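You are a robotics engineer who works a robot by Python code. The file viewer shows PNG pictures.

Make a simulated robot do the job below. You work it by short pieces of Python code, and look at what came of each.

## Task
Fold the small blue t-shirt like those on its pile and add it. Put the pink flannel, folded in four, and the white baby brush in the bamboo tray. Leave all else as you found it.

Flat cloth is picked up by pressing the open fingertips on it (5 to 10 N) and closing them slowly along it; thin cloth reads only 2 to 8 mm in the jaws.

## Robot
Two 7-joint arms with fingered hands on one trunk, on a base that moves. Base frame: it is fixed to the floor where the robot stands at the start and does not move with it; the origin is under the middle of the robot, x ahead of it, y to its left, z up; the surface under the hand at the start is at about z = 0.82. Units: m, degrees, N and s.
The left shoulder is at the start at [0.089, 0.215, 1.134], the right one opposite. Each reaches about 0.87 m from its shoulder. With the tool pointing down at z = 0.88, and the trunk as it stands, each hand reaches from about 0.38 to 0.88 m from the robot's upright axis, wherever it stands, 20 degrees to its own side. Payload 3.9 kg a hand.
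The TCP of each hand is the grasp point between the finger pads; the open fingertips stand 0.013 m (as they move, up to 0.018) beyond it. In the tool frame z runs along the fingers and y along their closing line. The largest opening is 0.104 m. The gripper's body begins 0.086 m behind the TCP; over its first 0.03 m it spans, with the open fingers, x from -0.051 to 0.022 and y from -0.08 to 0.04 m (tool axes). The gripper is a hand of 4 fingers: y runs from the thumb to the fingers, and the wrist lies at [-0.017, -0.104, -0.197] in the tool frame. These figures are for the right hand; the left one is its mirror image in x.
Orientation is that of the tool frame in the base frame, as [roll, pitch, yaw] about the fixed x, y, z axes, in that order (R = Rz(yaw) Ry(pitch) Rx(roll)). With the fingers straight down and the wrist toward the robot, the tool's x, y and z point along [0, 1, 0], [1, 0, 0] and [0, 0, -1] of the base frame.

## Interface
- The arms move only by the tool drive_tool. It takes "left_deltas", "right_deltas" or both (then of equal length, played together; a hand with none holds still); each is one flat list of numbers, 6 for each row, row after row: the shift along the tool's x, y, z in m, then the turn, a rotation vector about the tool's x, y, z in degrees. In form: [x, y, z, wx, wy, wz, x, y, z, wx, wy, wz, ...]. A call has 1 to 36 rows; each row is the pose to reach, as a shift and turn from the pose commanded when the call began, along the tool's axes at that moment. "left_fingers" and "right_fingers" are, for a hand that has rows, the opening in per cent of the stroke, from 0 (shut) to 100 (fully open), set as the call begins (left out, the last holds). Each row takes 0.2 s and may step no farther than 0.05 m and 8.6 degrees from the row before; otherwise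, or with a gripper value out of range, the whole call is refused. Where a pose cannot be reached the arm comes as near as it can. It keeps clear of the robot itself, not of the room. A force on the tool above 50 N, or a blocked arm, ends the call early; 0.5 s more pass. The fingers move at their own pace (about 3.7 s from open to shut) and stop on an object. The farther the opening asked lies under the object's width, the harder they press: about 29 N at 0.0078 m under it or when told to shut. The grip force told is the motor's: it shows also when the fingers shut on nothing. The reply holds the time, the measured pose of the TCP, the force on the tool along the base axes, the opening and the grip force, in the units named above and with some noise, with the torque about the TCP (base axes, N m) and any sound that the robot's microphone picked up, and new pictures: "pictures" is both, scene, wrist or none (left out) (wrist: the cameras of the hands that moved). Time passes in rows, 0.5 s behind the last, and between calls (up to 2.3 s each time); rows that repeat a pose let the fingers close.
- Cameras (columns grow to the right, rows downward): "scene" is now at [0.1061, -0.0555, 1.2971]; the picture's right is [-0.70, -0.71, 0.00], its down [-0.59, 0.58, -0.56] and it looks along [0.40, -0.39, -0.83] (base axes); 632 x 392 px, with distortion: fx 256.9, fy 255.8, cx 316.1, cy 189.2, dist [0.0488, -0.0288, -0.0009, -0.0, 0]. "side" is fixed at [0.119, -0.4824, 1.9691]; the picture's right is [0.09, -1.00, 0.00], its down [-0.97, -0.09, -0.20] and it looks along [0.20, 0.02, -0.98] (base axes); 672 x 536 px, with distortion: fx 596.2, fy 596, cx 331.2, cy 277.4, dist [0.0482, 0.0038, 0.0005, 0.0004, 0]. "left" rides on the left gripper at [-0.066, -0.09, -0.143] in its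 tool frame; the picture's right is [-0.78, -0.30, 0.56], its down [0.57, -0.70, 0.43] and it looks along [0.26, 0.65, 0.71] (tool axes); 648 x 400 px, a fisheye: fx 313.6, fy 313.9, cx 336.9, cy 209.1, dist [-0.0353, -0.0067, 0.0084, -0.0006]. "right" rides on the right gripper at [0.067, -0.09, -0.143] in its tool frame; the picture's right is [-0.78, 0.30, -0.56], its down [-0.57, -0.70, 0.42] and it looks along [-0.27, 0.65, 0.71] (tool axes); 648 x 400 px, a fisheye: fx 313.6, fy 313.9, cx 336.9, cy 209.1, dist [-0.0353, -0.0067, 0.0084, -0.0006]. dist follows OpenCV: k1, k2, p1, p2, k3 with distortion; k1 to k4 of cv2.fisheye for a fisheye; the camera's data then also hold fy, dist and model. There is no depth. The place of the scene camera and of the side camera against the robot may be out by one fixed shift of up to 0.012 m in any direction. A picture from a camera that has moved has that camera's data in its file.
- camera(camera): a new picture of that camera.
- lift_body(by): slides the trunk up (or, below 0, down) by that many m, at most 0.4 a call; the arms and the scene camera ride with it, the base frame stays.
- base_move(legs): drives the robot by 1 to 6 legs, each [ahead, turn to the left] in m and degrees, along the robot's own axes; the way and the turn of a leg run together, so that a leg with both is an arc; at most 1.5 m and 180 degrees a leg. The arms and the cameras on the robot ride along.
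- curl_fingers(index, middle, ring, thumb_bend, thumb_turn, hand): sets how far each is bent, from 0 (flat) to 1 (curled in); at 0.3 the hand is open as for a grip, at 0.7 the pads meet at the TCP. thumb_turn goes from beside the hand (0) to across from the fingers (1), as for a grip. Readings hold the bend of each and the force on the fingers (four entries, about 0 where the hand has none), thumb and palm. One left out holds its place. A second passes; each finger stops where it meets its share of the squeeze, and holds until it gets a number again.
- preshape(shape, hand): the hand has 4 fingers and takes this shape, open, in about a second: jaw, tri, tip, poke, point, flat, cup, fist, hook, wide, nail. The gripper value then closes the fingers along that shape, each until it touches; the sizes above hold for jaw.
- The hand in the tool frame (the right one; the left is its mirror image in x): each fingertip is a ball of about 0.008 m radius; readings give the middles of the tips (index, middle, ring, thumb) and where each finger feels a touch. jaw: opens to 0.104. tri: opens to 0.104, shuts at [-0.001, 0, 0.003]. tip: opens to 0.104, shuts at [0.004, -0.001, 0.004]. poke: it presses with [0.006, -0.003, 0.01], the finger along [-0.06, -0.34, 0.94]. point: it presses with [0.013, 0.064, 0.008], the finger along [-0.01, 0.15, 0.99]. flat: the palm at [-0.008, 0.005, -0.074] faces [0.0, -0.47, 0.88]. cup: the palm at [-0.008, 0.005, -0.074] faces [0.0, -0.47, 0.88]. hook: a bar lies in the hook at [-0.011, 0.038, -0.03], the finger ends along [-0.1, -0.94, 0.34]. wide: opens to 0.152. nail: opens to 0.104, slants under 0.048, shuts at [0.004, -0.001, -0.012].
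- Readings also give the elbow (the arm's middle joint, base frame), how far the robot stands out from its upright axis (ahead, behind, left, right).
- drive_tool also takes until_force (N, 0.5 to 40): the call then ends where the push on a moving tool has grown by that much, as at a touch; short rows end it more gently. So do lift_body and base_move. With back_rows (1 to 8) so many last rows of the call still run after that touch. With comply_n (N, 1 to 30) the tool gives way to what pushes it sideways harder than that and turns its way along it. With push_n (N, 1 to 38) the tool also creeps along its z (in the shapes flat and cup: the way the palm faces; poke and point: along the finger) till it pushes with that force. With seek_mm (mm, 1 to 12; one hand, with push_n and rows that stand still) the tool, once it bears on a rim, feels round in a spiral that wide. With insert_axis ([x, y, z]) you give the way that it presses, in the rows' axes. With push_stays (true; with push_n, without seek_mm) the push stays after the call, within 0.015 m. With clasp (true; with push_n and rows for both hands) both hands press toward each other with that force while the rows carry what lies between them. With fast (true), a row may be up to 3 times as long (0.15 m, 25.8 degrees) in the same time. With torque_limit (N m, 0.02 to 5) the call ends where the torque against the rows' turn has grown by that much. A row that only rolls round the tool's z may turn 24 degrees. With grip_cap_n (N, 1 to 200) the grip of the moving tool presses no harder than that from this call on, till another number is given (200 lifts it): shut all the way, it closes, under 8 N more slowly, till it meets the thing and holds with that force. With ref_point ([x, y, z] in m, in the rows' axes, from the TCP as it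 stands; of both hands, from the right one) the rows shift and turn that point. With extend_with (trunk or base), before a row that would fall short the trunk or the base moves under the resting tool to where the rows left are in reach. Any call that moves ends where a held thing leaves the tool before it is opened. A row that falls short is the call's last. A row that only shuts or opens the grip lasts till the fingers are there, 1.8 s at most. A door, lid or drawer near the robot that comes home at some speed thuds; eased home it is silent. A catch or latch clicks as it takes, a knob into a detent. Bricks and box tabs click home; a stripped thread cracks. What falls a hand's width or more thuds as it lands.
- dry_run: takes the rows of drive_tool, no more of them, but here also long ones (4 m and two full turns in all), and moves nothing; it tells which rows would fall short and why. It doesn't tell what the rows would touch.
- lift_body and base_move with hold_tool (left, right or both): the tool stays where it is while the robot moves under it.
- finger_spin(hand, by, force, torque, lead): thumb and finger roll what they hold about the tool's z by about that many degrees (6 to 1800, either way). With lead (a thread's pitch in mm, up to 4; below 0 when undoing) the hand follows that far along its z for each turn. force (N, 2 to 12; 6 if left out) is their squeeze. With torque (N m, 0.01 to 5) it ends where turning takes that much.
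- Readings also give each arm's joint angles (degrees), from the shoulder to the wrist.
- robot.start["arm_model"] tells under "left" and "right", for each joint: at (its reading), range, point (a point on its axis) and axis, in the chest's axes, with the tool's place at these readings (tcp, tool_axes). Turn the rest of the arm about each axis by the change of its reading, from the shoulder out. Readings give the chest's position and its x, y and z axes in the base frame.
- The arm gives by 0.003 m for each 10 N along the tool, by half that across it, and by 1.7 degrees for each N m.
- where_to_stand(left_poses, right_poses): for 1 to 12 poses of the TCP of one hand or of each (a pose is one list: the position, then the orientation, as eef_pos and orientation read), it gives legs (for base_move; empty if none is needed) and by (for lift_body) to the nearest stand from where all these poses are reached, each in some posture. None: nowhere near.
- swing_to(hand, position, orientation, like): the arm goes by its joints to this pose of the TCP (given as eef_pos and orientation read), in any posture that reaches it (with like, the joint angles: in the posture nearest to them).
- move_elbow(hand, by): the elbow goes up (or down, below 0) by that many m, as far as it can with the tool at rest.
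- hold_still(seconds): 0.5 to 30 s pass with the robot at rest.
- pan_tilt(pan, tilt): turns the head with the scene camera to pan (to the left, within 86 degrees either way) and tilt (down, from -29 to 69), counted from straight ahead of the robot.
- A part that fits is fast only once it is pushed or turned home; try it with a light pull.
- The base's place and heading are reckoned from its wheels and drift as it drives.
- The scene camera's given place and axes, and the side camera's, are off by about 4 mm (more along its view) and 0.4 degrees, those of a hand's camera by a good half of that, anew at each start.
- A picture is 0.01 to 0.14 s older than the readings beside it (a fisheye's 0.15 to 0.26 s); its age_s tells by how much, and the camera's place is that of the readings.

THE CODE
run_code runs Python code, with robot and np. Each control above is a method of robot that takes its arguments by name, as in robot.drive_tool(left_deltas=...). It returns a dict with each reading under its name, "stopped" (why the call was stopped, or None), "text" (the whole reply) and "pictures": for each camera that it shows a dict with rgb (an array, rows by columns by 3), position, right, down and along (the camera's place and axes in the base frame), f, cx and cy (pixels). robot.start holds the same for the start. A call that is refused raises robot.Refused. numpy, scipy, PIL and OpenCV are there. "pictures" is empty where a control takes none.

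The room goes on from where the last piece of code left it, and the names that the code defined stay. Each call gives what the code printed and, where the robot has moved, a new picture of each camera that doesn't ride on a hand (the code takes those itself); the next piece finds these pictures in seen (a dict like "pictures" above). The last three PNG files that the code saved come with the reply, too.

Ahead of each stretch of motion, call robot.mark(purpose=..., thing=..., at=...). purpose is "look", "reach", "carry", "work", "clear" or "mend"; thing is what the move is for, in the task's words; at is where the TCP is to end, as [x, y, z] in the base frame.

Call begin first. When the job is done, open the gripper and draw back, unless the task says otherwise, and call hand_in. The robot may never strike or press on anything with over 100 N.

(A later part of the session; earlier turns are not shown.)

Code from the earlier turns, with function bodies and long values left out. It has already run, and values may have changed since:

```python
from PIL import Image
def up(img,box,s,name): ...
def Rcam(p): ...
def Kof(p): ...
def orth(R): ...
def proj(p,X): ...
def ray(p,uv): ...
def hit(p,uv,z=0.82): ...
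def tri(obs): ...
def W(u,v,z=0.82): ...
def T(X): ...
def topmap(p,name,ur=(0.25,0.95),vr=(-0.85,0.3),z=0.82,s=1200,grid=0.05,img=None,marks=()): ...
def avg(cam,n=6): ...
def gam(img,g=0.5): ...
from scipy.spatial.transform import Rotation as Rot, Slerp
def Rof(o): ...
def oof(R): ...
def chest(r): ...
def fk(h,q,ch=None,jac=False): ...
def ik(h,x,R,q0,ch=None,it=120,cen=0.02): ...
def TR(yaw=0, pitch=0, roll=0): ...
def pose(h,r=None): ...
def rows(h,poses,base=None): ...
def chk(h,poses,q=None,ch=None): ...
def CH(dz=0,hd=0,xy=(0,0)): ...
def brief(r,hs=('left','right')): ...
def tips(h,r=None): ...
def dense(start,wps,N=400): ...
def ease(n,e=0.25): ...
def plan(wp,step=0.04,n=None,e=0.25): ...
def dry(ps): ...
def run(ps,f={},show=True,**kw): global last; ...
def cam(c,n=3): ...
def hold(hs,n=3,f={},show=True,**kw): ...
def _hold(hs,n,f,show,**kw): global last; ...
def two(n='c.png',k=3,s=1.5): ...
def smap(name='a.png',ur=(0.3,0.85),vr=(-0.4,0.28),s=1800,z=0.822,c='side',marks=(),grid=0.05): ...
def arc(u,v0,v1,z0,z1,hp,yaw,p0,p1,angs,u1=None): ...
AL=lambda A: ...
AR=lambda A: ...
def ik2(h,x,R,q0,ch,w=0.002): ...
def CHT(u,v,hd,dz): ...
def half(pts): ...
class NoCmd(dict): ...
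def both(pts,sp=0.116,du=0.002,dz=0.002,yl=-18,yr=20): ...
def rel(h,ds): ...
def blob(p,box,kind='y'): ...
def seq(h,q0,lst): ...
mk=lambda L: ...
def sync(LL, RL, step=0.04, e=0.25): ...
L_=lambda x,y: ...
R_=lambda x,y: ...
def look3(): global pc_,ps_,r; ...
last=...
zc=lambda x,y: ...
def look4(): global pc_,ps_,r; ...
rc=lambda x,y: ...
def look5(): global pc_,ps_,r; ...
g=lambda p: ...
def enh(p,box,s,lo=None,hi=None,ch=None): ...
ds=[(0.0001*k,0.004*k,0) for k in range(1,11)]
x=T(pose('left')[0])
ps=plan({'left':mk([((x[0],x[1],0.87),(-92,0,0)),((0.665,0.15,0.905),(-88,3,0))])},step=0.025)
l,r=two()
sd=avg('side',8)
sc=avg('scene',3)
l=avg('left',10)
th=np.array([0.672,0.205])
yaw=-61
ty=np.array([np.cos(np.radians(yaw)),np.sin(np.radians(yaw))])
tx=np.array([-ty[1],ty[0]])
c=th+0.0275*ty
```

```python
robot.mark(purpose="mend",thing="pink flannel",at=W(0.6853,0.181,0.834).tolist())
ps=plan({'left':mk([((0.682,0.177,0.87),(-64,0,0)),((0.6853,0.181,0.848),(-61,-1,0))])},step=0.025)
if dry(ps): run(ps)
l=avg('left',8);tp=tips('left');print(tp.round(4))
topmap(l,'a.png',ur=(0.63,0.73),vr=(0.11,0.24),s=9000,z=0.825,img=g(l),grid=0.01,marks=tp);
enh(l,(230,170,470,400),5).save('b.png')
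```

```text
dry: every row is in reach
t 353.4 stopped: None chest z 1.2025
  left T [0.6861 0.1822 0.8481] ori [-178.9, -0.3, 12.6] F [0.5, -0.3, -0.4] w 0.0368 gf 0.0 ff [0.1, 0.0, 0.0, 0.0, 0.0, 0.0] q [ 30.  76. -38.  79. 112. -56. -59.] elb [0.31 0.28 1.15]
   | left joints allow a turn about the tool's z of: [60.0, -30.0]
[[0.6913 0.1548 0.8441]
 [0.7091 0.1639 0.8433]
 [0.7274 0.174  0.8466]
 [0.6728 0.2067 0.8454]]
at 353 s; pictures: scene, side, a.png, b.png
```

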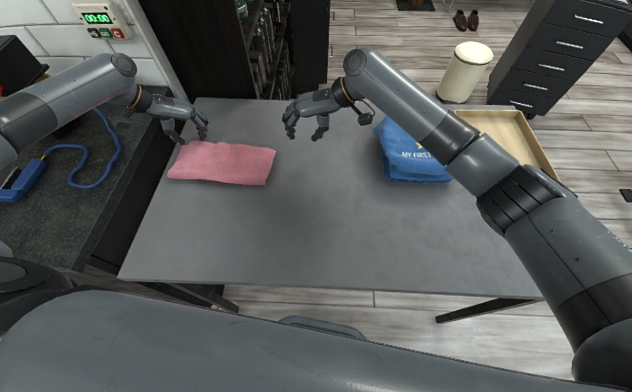

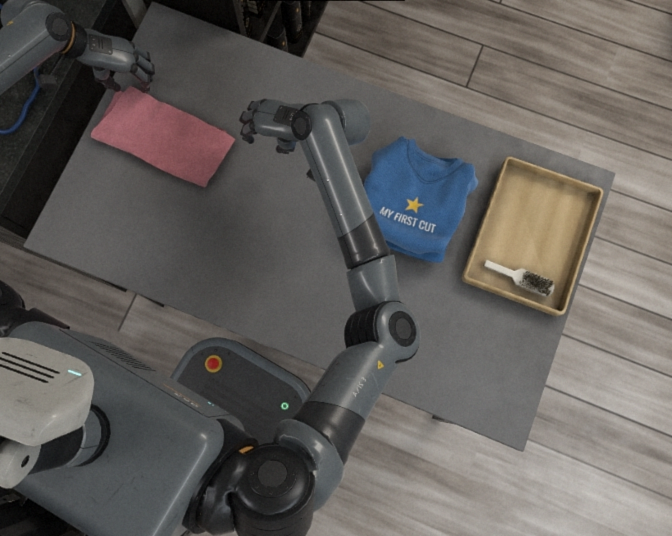

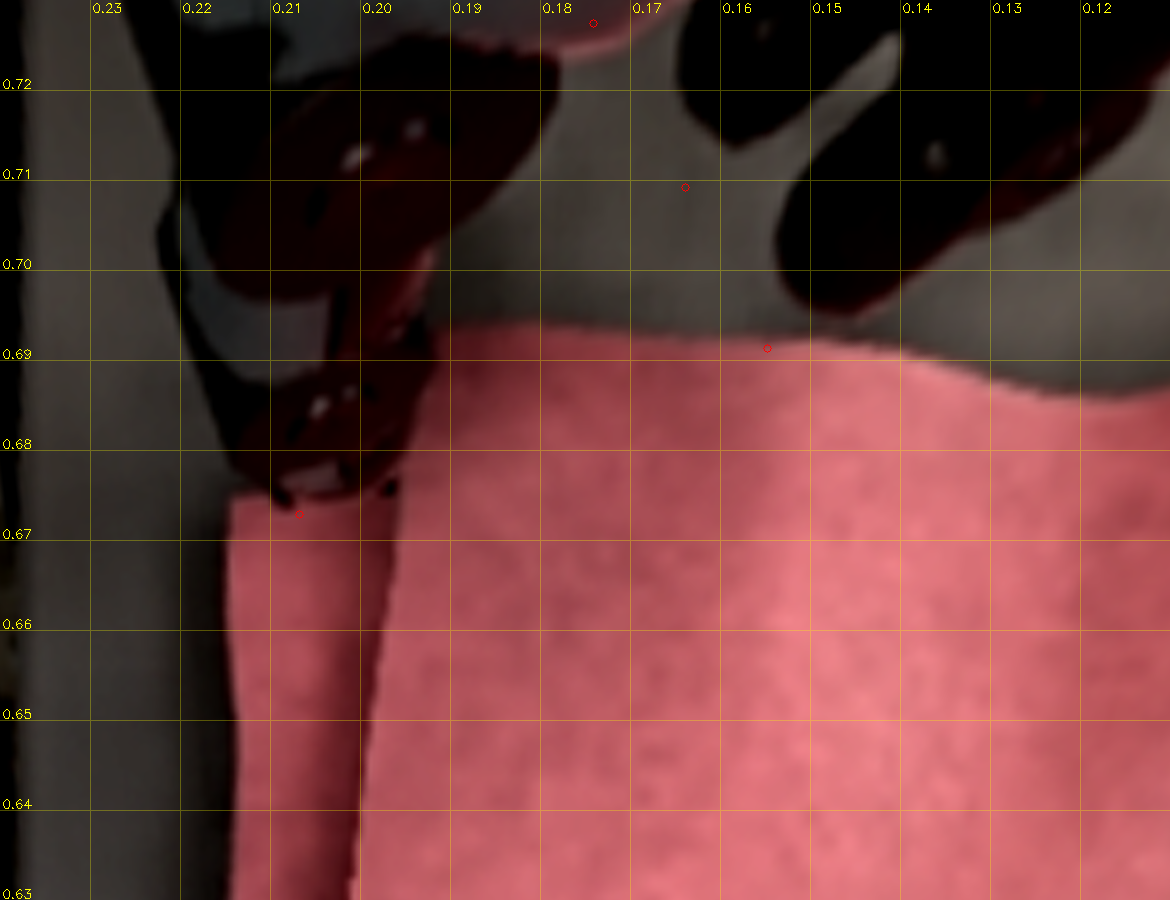

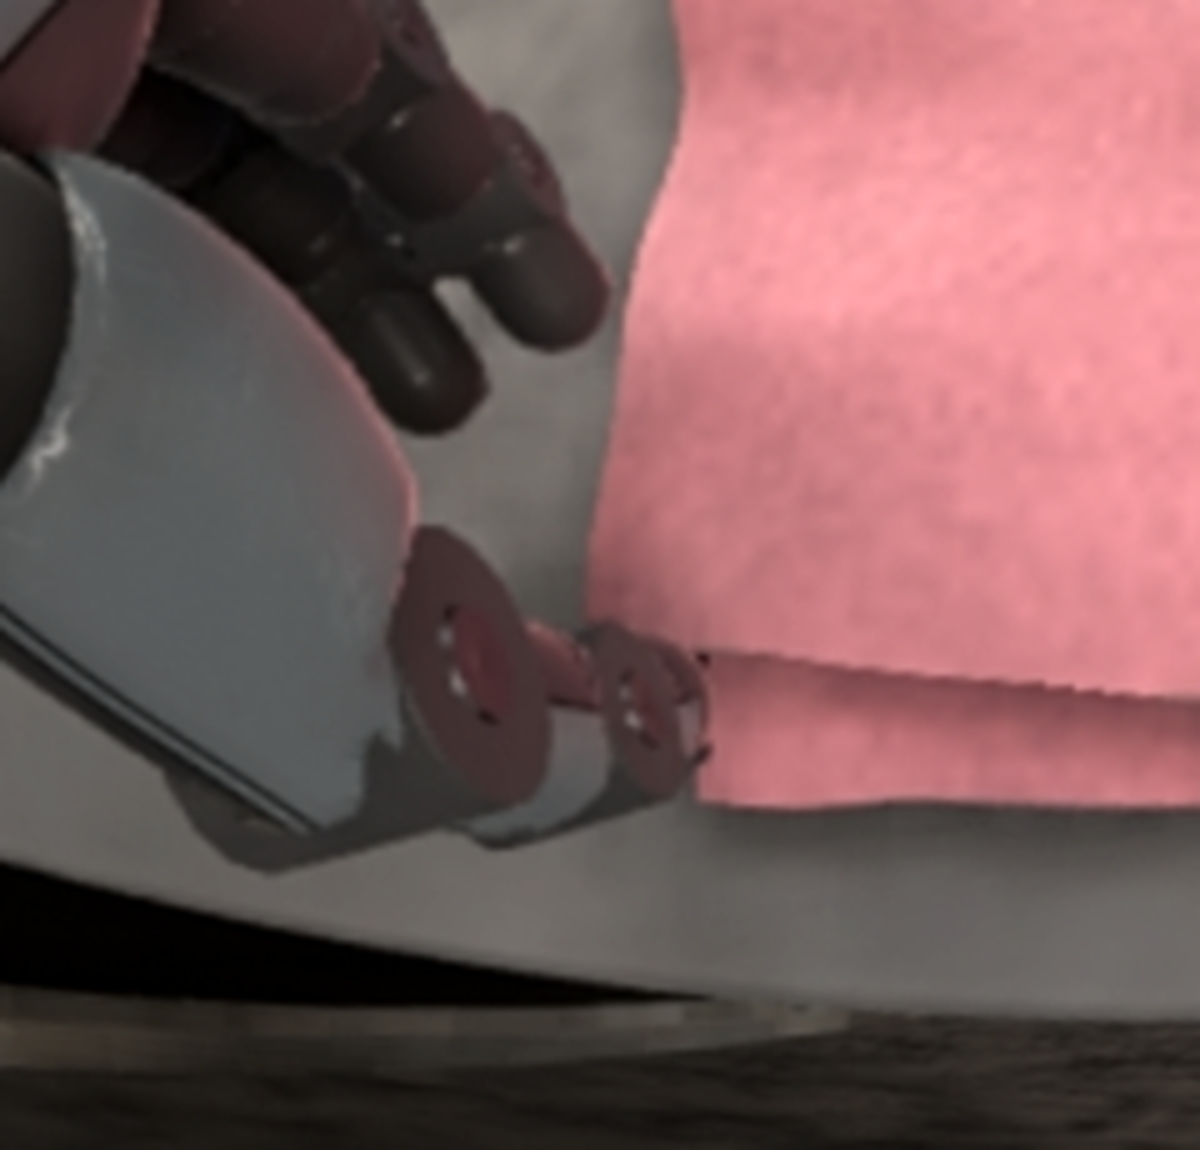

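```python
ps=plan({'left':mk([((0.6795,0.1815,0.842),(-61,-1,0)),((0.679,0.1815,0.836),(-61,-1,0))])},step=0.008)
run(ps)
hold(['left'],4,push_n=5)
print(tips('left').round(4))
x=T(pose('left')[0])
ps={'left':[(W(x[0]-0.004*k/8,x[1]+0.018*k/8,x[2]),TR(-61+5*k/8,-1,0)) for k in range(1,9)]}
run(ps,{'left':13},push_n=5)
l=avg('left',8);tp=tips('left');print(tp.round(4))
sd=avg('side',8)
topmap(sd,'a.png',ur=(0.52,0.75),vr=(-0.08,0.25),s=3600,z=0.826,img=g(sd),grid=0.02);
Image.fromarray(gam(l['rgb'],0.8)).resize((1296,800),Image.BICUBIC).save('b.png')
```

```text
t 354.3 stopped: None chest z 1.2025
  left T [0.6787 0.1811 0.8366] ori [-179.2, 0.3, 12.1] F [0.3, 0.2, 1.1] w 0.0368 gf 0.0 ff [0.0, 0.0, 0.0, 0.0, 0.0, 0.0] q [ 29.  75. -38.  79. 112. -56. -60.] elb [0.31 0.28 1.14]
   | left joints allow a turn about the tool's z of: [60.0, -30.0]
t 355.2 stopped: None chest z 1.2025
  left T [0.6787 0.1808 0.8361] ori [-179.3, 0.1, 12.3] F [0.5, 0.2, 4.5] w 0.038 gf 0.1 ff [0.0, 0.1, 0.0, 0.0, 0.0, 0.0] q [ 29.  75. -38.  79. 112. -56. -60.] elb [0.31 0.28 1.14]
   | left_mean force: [0.23, -0.08, 2.9]
   | right_mean force: [-0.45, 0.46, -0.83]
   | left joints allow a turn about the tool's z of: [60.0, -30.0]
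[[0.6837 0.1533 0.8324]
 [0.7016 0.1623 0.8314]
 [0.7199 0.1724 0.8346]
 [0.6647 0.2055 0.8339]]
t 357.3 stopped: None chest z 1.2024
  left T [0.675  0.1983 0.8357] ori [-178.9, -0.3, 17.3] F [-0.1, -2.0, 6.5] w 0.0076 gf 1.4 ff [0.0, 0.0, 0.0, 0.0, 0.1, 0.0] q [ 26.  77. -38.  80. 112. -52. -57.] elb [0.3  0.28 1.15]
   | left joints allow a turn about the tool's z of: [60.0, -20.0]
[[0.6749 0.1839 0.8316]
 [0.6894 0.1959 0.832 ]
 [0.7039 0.2094 0.8355]
 [0.6696 0.2078 0.834 ]]
at 357 s; pictures: scene, side, a.png, b.png
```

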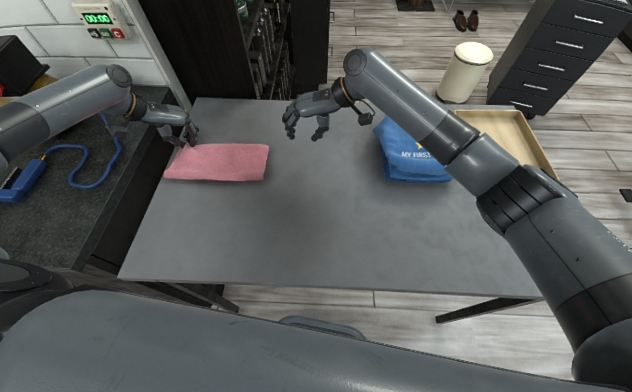

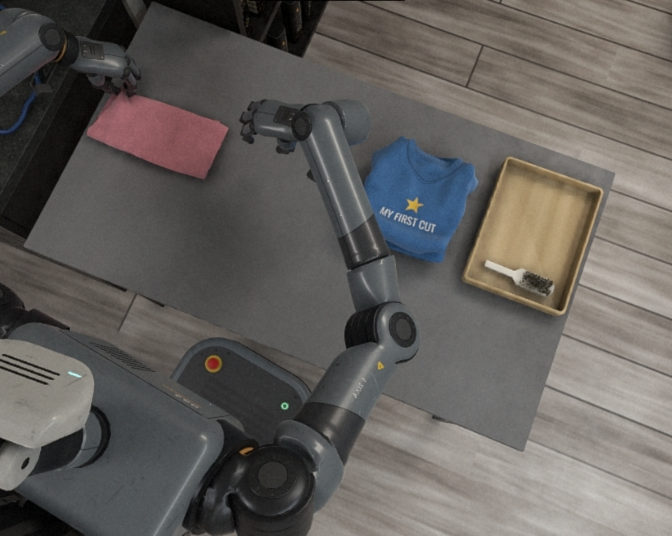

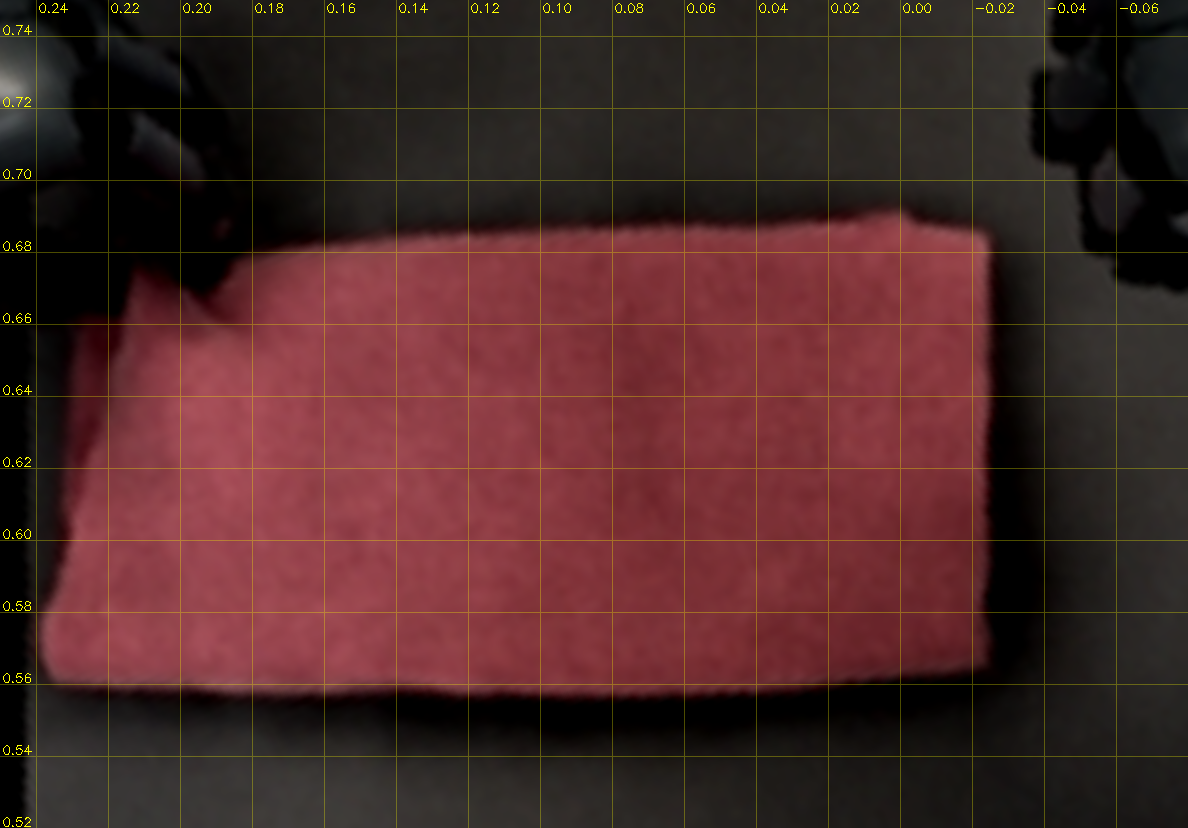

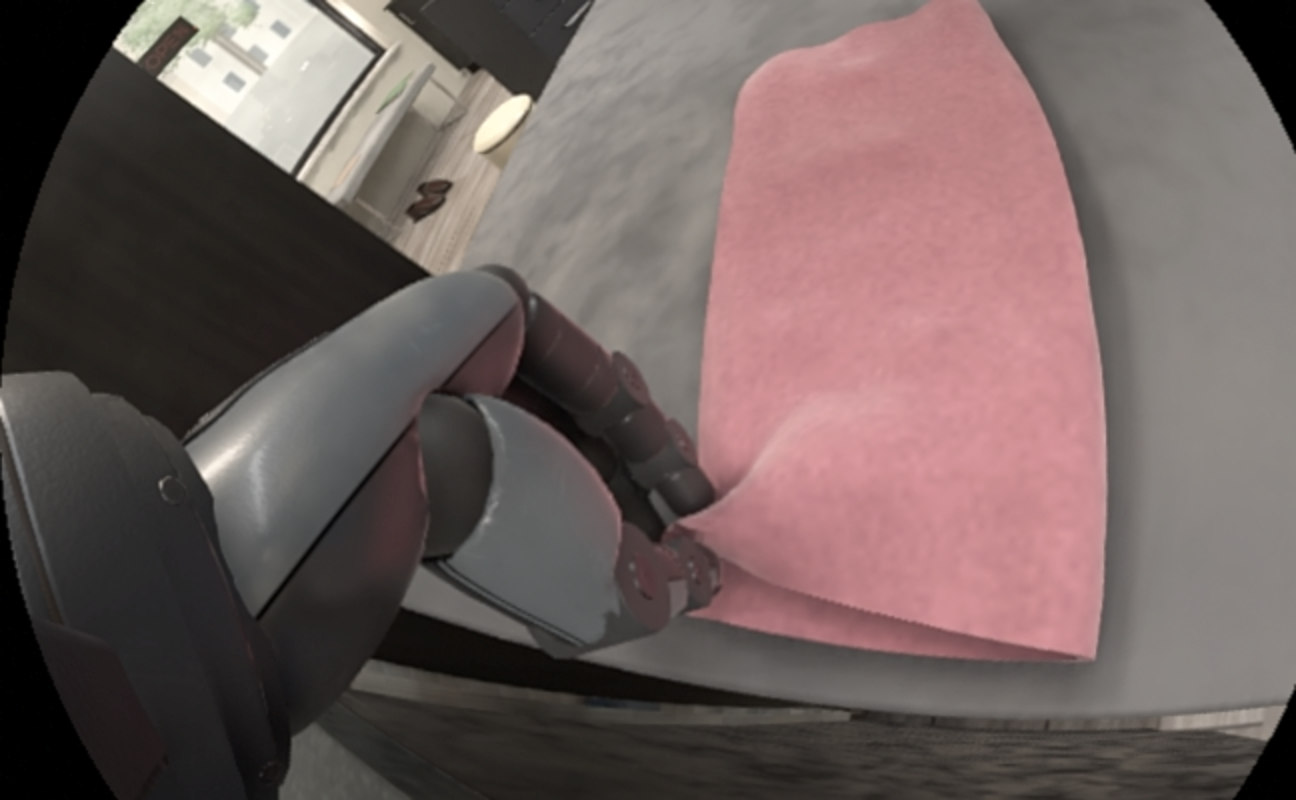

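```python
run({'left':rel('left',[(0,0,0.003),(0,0,0.006),(0,0,0.006)])})
l=avg('left',8);enh(l,(270,170,520,380),5).save('a.png')
hold(['left'],5,{'left':0})
l=avg('left',8);enh(l,(270,170,520,380),5).save('b.png')
print(tips('left').round(4))
```

```text
t 358.3 stopped: None chest z 1.2023
  left T [0.6744 0.199  0.8382] ori [-178.7, -0.2, 17.3] F [0.2, -0.4, 0.4] w 0.0051 gf 0.3 ff [0.0, 0.0, 0.0, 0.0, 0.1, 0.0] q [ 26.  78. -38.  81. 112. -52. -56.] elb [0.3  0.29 1.15]
   | left joints allow a turn about the tool's z of: [60.0, -20.0]
t 359.8 stopped: None chest z 1.2024
  left T [0.6745 0.1987 0.8383] ori [-178.7, -0.2, 17.3] F [0.4, -0.3, 0.5] w 0.0 gf 29.0 ff [0.0, 0.0, 0.0, 0.0, 0.0, 0.0] q [ 26.  78. -38.  81. 112. -52. -56.] elb [0.3  0.29 1.15]
   | left_mean force: [0.33, -0.43, 0.36]
   | right_mean force: [-0.55, 0.59, -0.63]
   | left joints allow a turn about the tool's z of: [60.0, -20.0]
[[0.6737 0.1874 0.8346]
 [0.6868 0.2001 0.8337]
 [0.7003 0.2143 0.8381]
 [0.6711 0.2037 0.8355]]
at 360 s; pictures: scene, side, a.png, b.png
```

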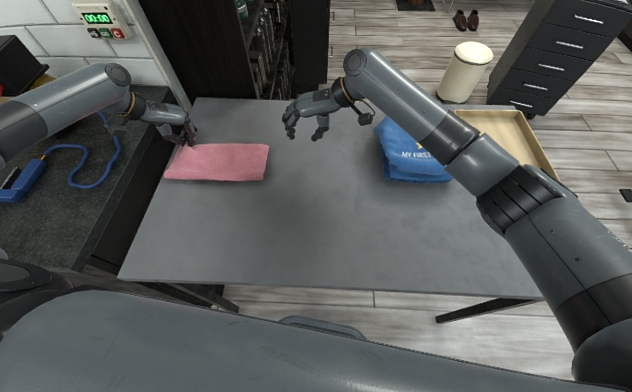

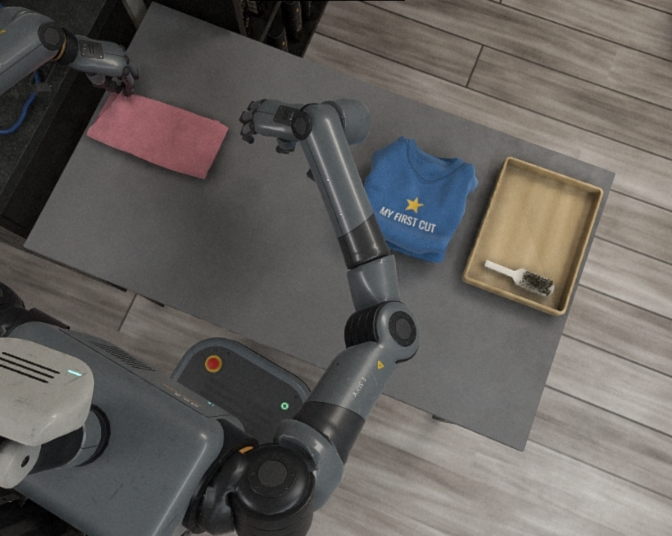

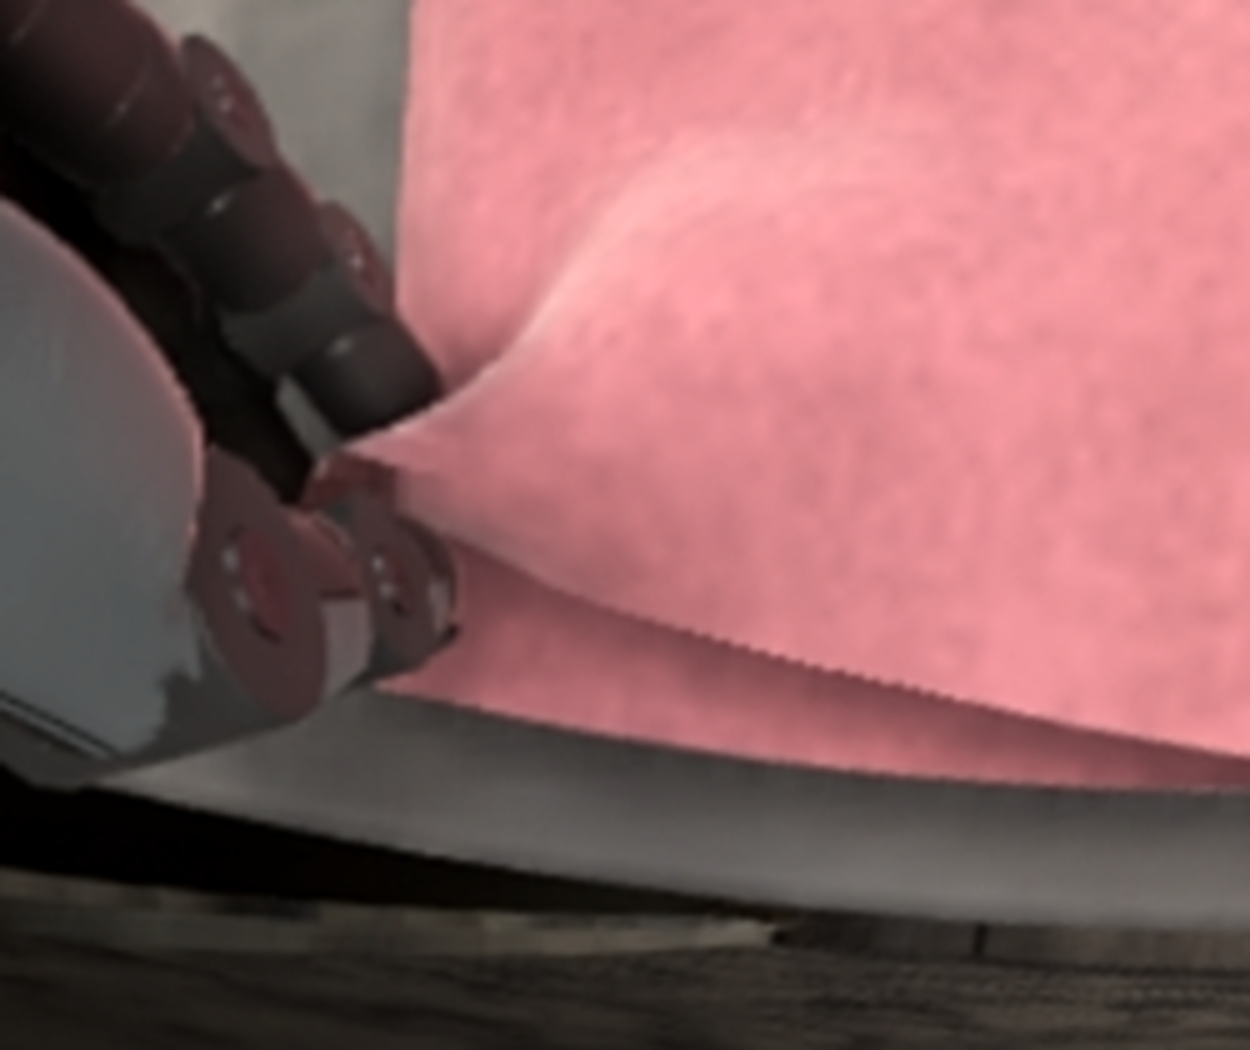

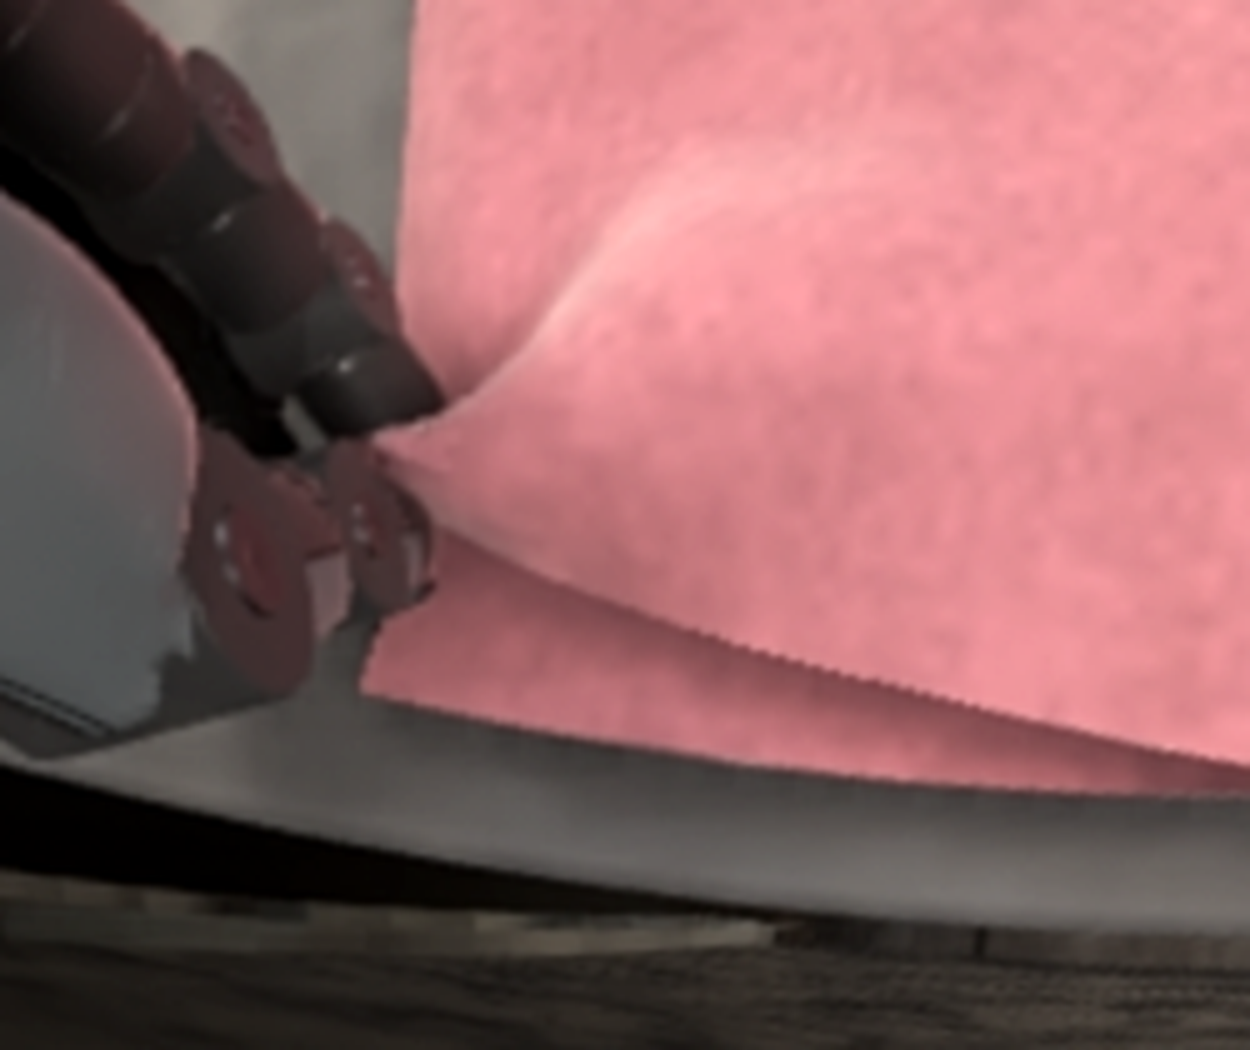

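```python
ps=plan({'left':mk([((0.673,0.199,0.855),(-56,-1,0)),((0.664,0.199,0.88),(-56,0,0))])},step=0.012)
run(ps)
l=avg('left',8);sd=avg('side',8)
topmap(sd,'a.png',ur=(0.52,0.75),vr=(-0.08,0.28),s=3400,z=0.826,img=g(sd),grid=0.02);
Image.fromarray(gam(l['rgb'],0.8)).resize((1296,800),Image.BICUBIC).save('b.png')
r=avg('right',8);enh(r,(180,50,420,290),5).save('c.png')
```

```text
t 361.2 stopped: None chest z 1.2024
  left T [0.6634 0.1996 0.8791] ori [180.0, 0.4, 17.5] F [0.5, -0.2, -0.5] w 0.0 gf 29.4 ff [0.0, 0.0, 0.0, 0.0, 0.0, 0.0] q [ 23.  84. -34.  87. 117. -53. -54.] elb [0.28 0.3  1.18]
   | left joints allow a turn about the tool's z of: [130.0, -30.0]
at 361 s; pictures: scene, side, a.png, b.png, c.png
```

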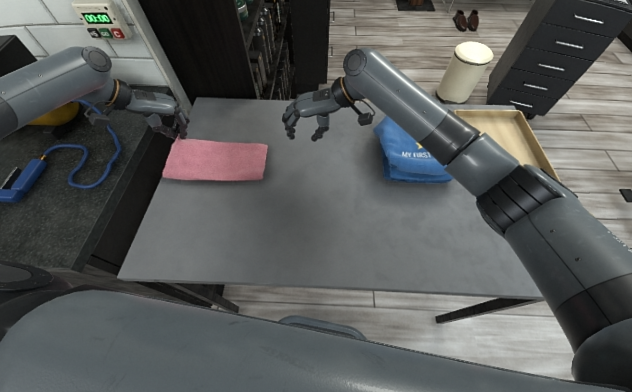

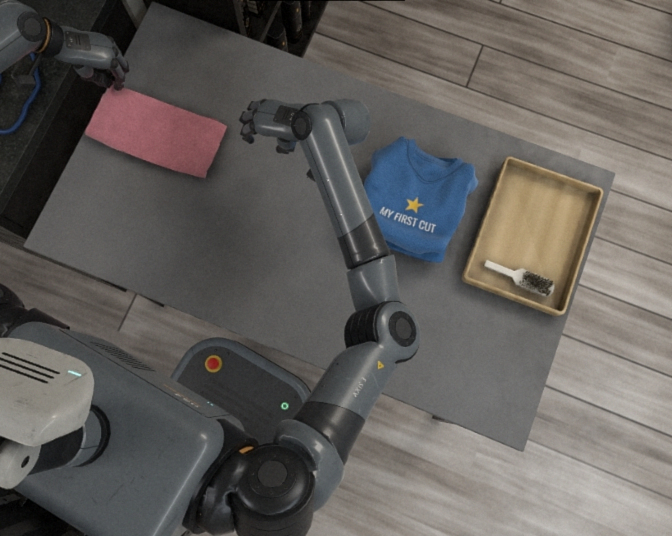

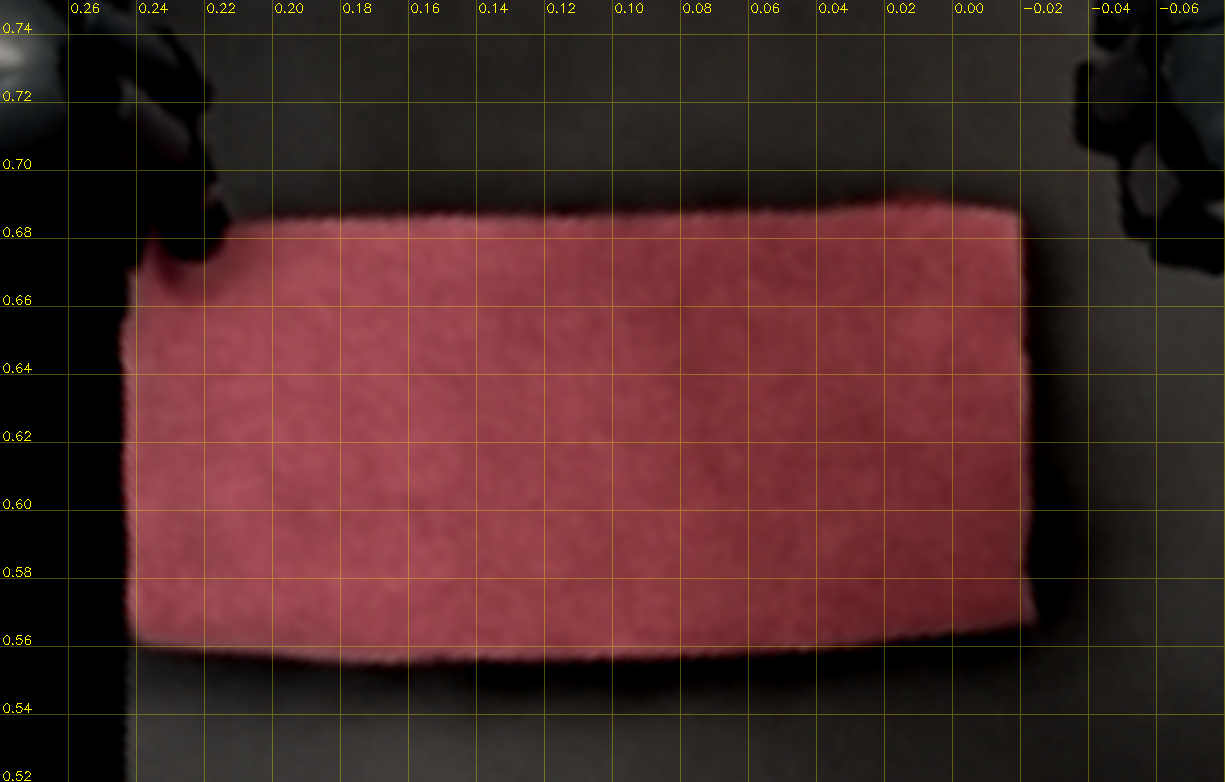

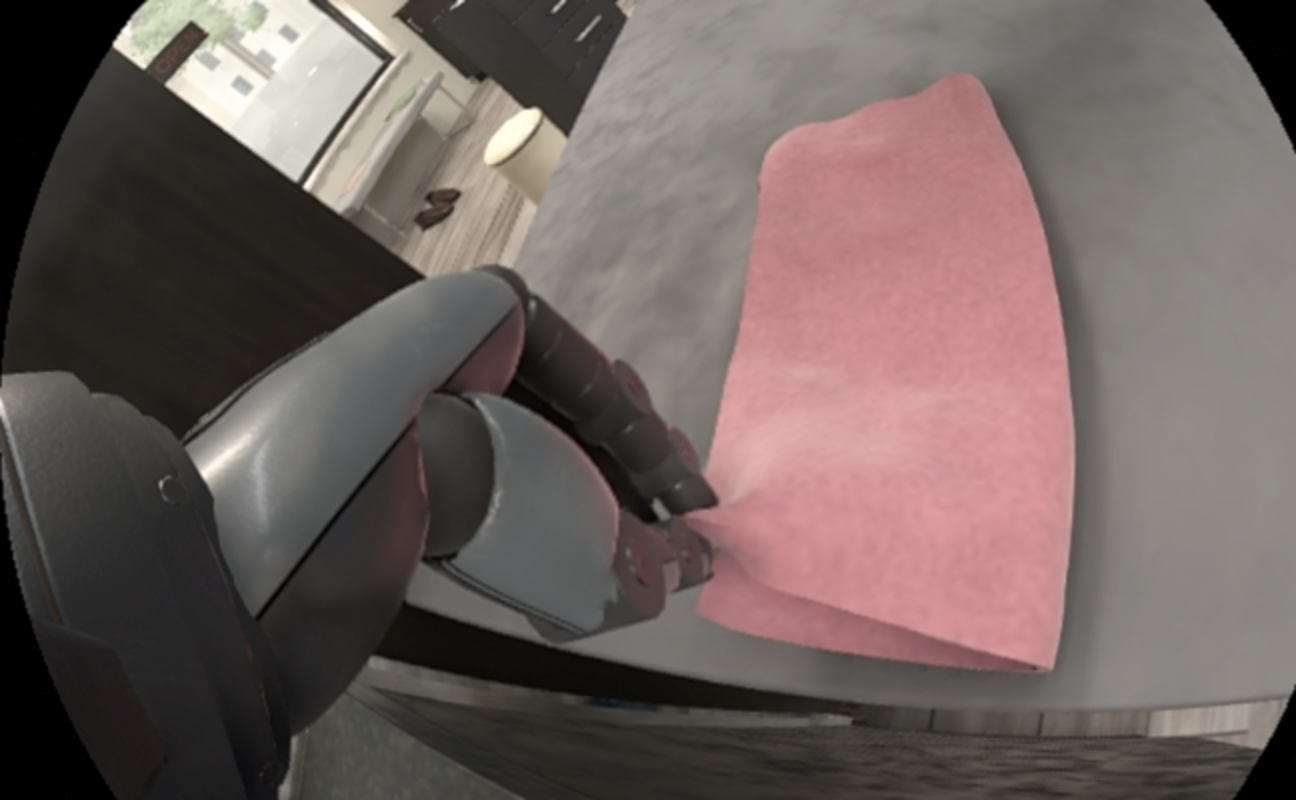

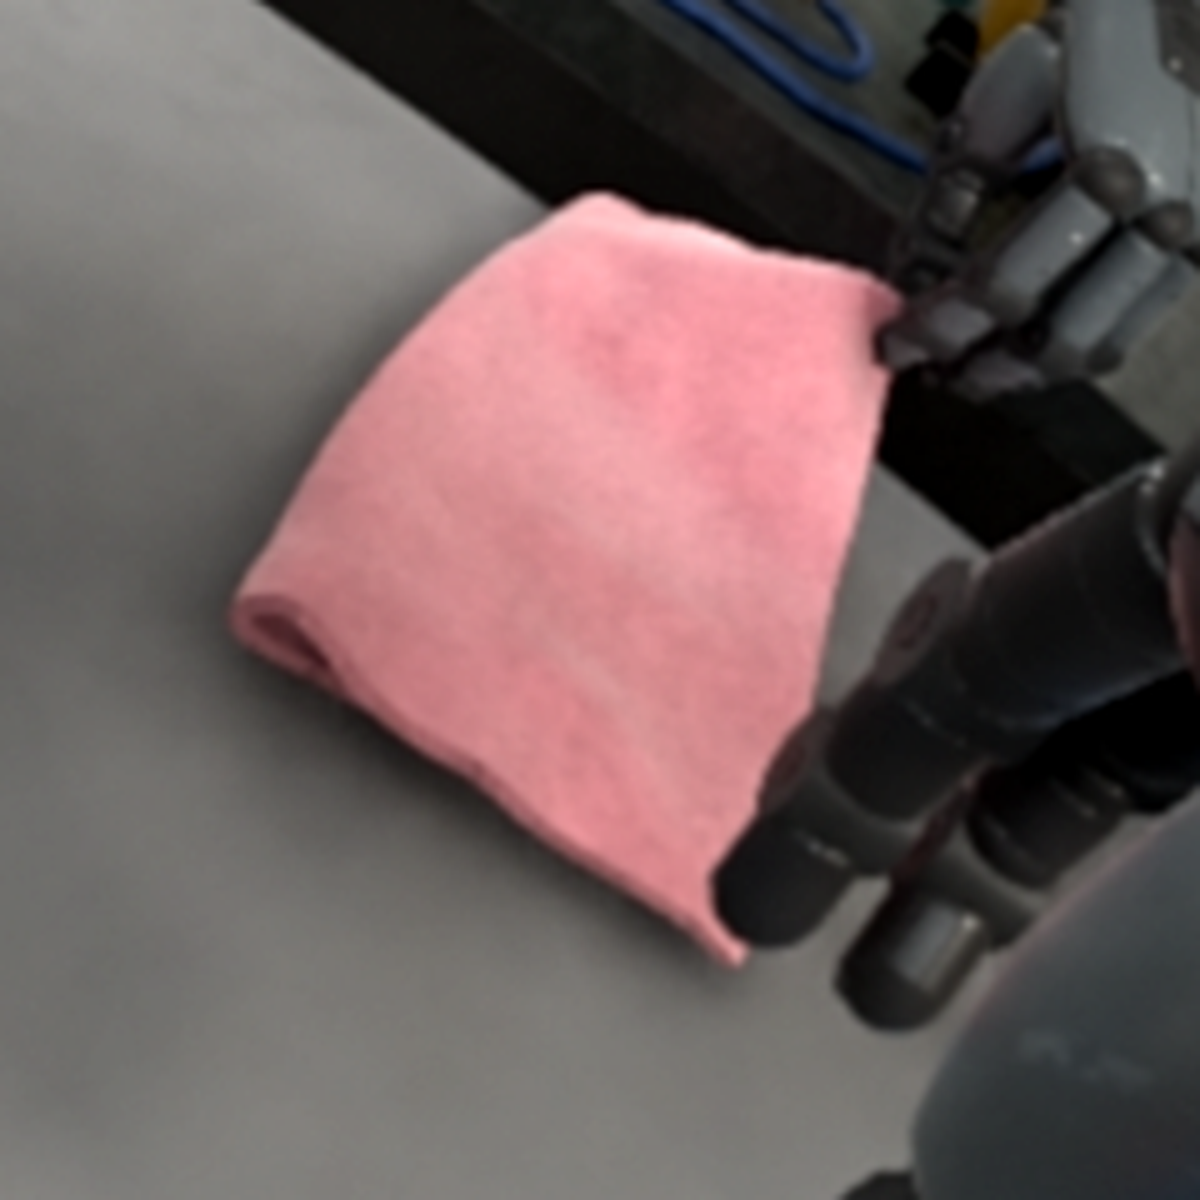

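```python
ch=chest(last)
q=seq('right',np.array(last['right_joint angles']),[((0.635,0.03,0.89),(88,4,0)),((0.625,0.105,0.86),(88,0,0)),((0.625,0.105,0.837),(88,0,0)),((0.625,0.09,0.98),(85,0,0)),((0.66,-0.15,1.06),(50,4,0)),((0.76,-0.45,1.06),(15,10,0)),((0.86,-0.665,1.02),(0,20,0)),((0.87,-0.665,0.95),(0,20,0)),((0.87,-0.665,0.95),(0,28,0)),((0.78,-0.665,0.92),(0,24,0)),((0.70,-0.665,0.87),(0,24,0)),((0.68,-0.665,0.85),(0,24,0))])
print(robot.start['arm_model']['right']['range'])
```

```text
right (0.635, 0.03, 0.89) (88, 4, 0) [ 74.  -9. -57.  44.  84. -57. -42.] err 0.0000 0.0 elb [ 0.38 -0.32  1.12]
right (0.625, 0.105, 0.86) (88, 0, 0) [ 85. -20. -76.  30. 103. -46. -41.] err 0.0254 3.0 elb [ 0.36 -0.25  1.15]
right (0.625, 0.105, 0.837) (88, 0, 0) [ 83. -20. -77.  30. 102. -44. -41.] err 0.0301 3.5 elb [ 0.36 -0.26  1.14]
right (0.625, 0.09, 0.98) (85, 0, 0) [ 98. -20. -64.  24. 103. -58. -38.] err 0.0005 0.1 elb [ 0.36 -0.24  1.21]
right (0.66, -0.15, 1.06) (50, 4, 0) [ 70.  32. -54.  98.  66. -66.  18.] err 0.0000 0.0 elb [ 0.39 -0.52  1.15]
right (0.76, -0.45, 1.06) (15, 10, 0) [ 58.  54. -44.  92.  60. -58.  24.] err 0.0000 0.0 elb [ 0.31 -0.62  1.15]
right (0.86, -0.665, 1.02) (0, 20, 0) [ 67.  43. -43.  39.  71. -37.  -6.] err 0.0001 0.0 elb [ 0.36 -0.57  1.17]
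right (0.87, -0.665, 0.95) (0, 20, 0) [ 71.  35. -52.  21.  90. -28. -22.] err 0.0075 0.7 elb [ 0.38 -0.53  1.16]
right (0.87, -0.665, 0.95) (0, 28, 0) [ 73.  34. -62.  15. 120. -22. -42.] err 0.0008 0.1 elb [ 0.39 -0.52  1.17]
right (0.78, -0.665, 0.92) (0, 24, 0) [  88.   61. -118.   66.  158.    3.  -36.] err 0.0001 0.0 elb [ 0.32 -0.62  1.25]
right (0.7, -0.665, 0.87) (0, 24, 0) [  82.   73. -115.   84.  152.   14.  -39.] err 0.0000 0.0 elb [ 0.27 -0.66  1.25]
right (0.68, -0.665, 0.85) (0, 24, 0) [  78.   75. -113.   87.  149.   16.  -38.] err 0.0000 0.0 elb [ 0.26 -0.66  1.24]
[[-66.0, 170.0], [-23.0, 147.0], [-147.0, 147.0], [2.0, 144.0], [-164.0, 164.0], [-115.0, 115.0], [-172.0, 172.0]]
at 361 s; pictures: none, as the robot has not moved
```

```python
sd=avg('side',6);sc=avg('scene',4)
topmap(sd,'a.png',ur=(-0.3,0.7),vr=(-0.9,0.5),s=900,z=0.0,img=gam(sd['rgb'],0.6),grid=0.1);
topmap(sc,'b.png',ur=(0.1,1.1),vr=(-0.9,0.5),s=900,z=0.0,img=gam(sc['rgb'],0.6),grid=0.1);
topmap(sd,'c.png',ur=(-0.3,0.7),vr=(-0.9,0.5),s=900,z=0.25,img=gam(sd['rgb'],0.6),grid=0.1);
print(robot.where_to_stand(right_poses=[list(W(*p))+list(Rot.from_matrix(TR(*a)).as_euler('xyz',degrees=True)) for p,a in [((0.625,0.105,0.837),(88,0,0)),((0.87,-0.665,0.95),(0,20,0)),((0.68,-0.665,0.85),(0,24,0))]])['text'])
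```

```text
legs: [[0.0, 18.4], [0.2372, 0.0], [0.0, -18.4]]
by: 0.0
at 361 s; pictures: scene, side, a.png, b.png, c.png
```

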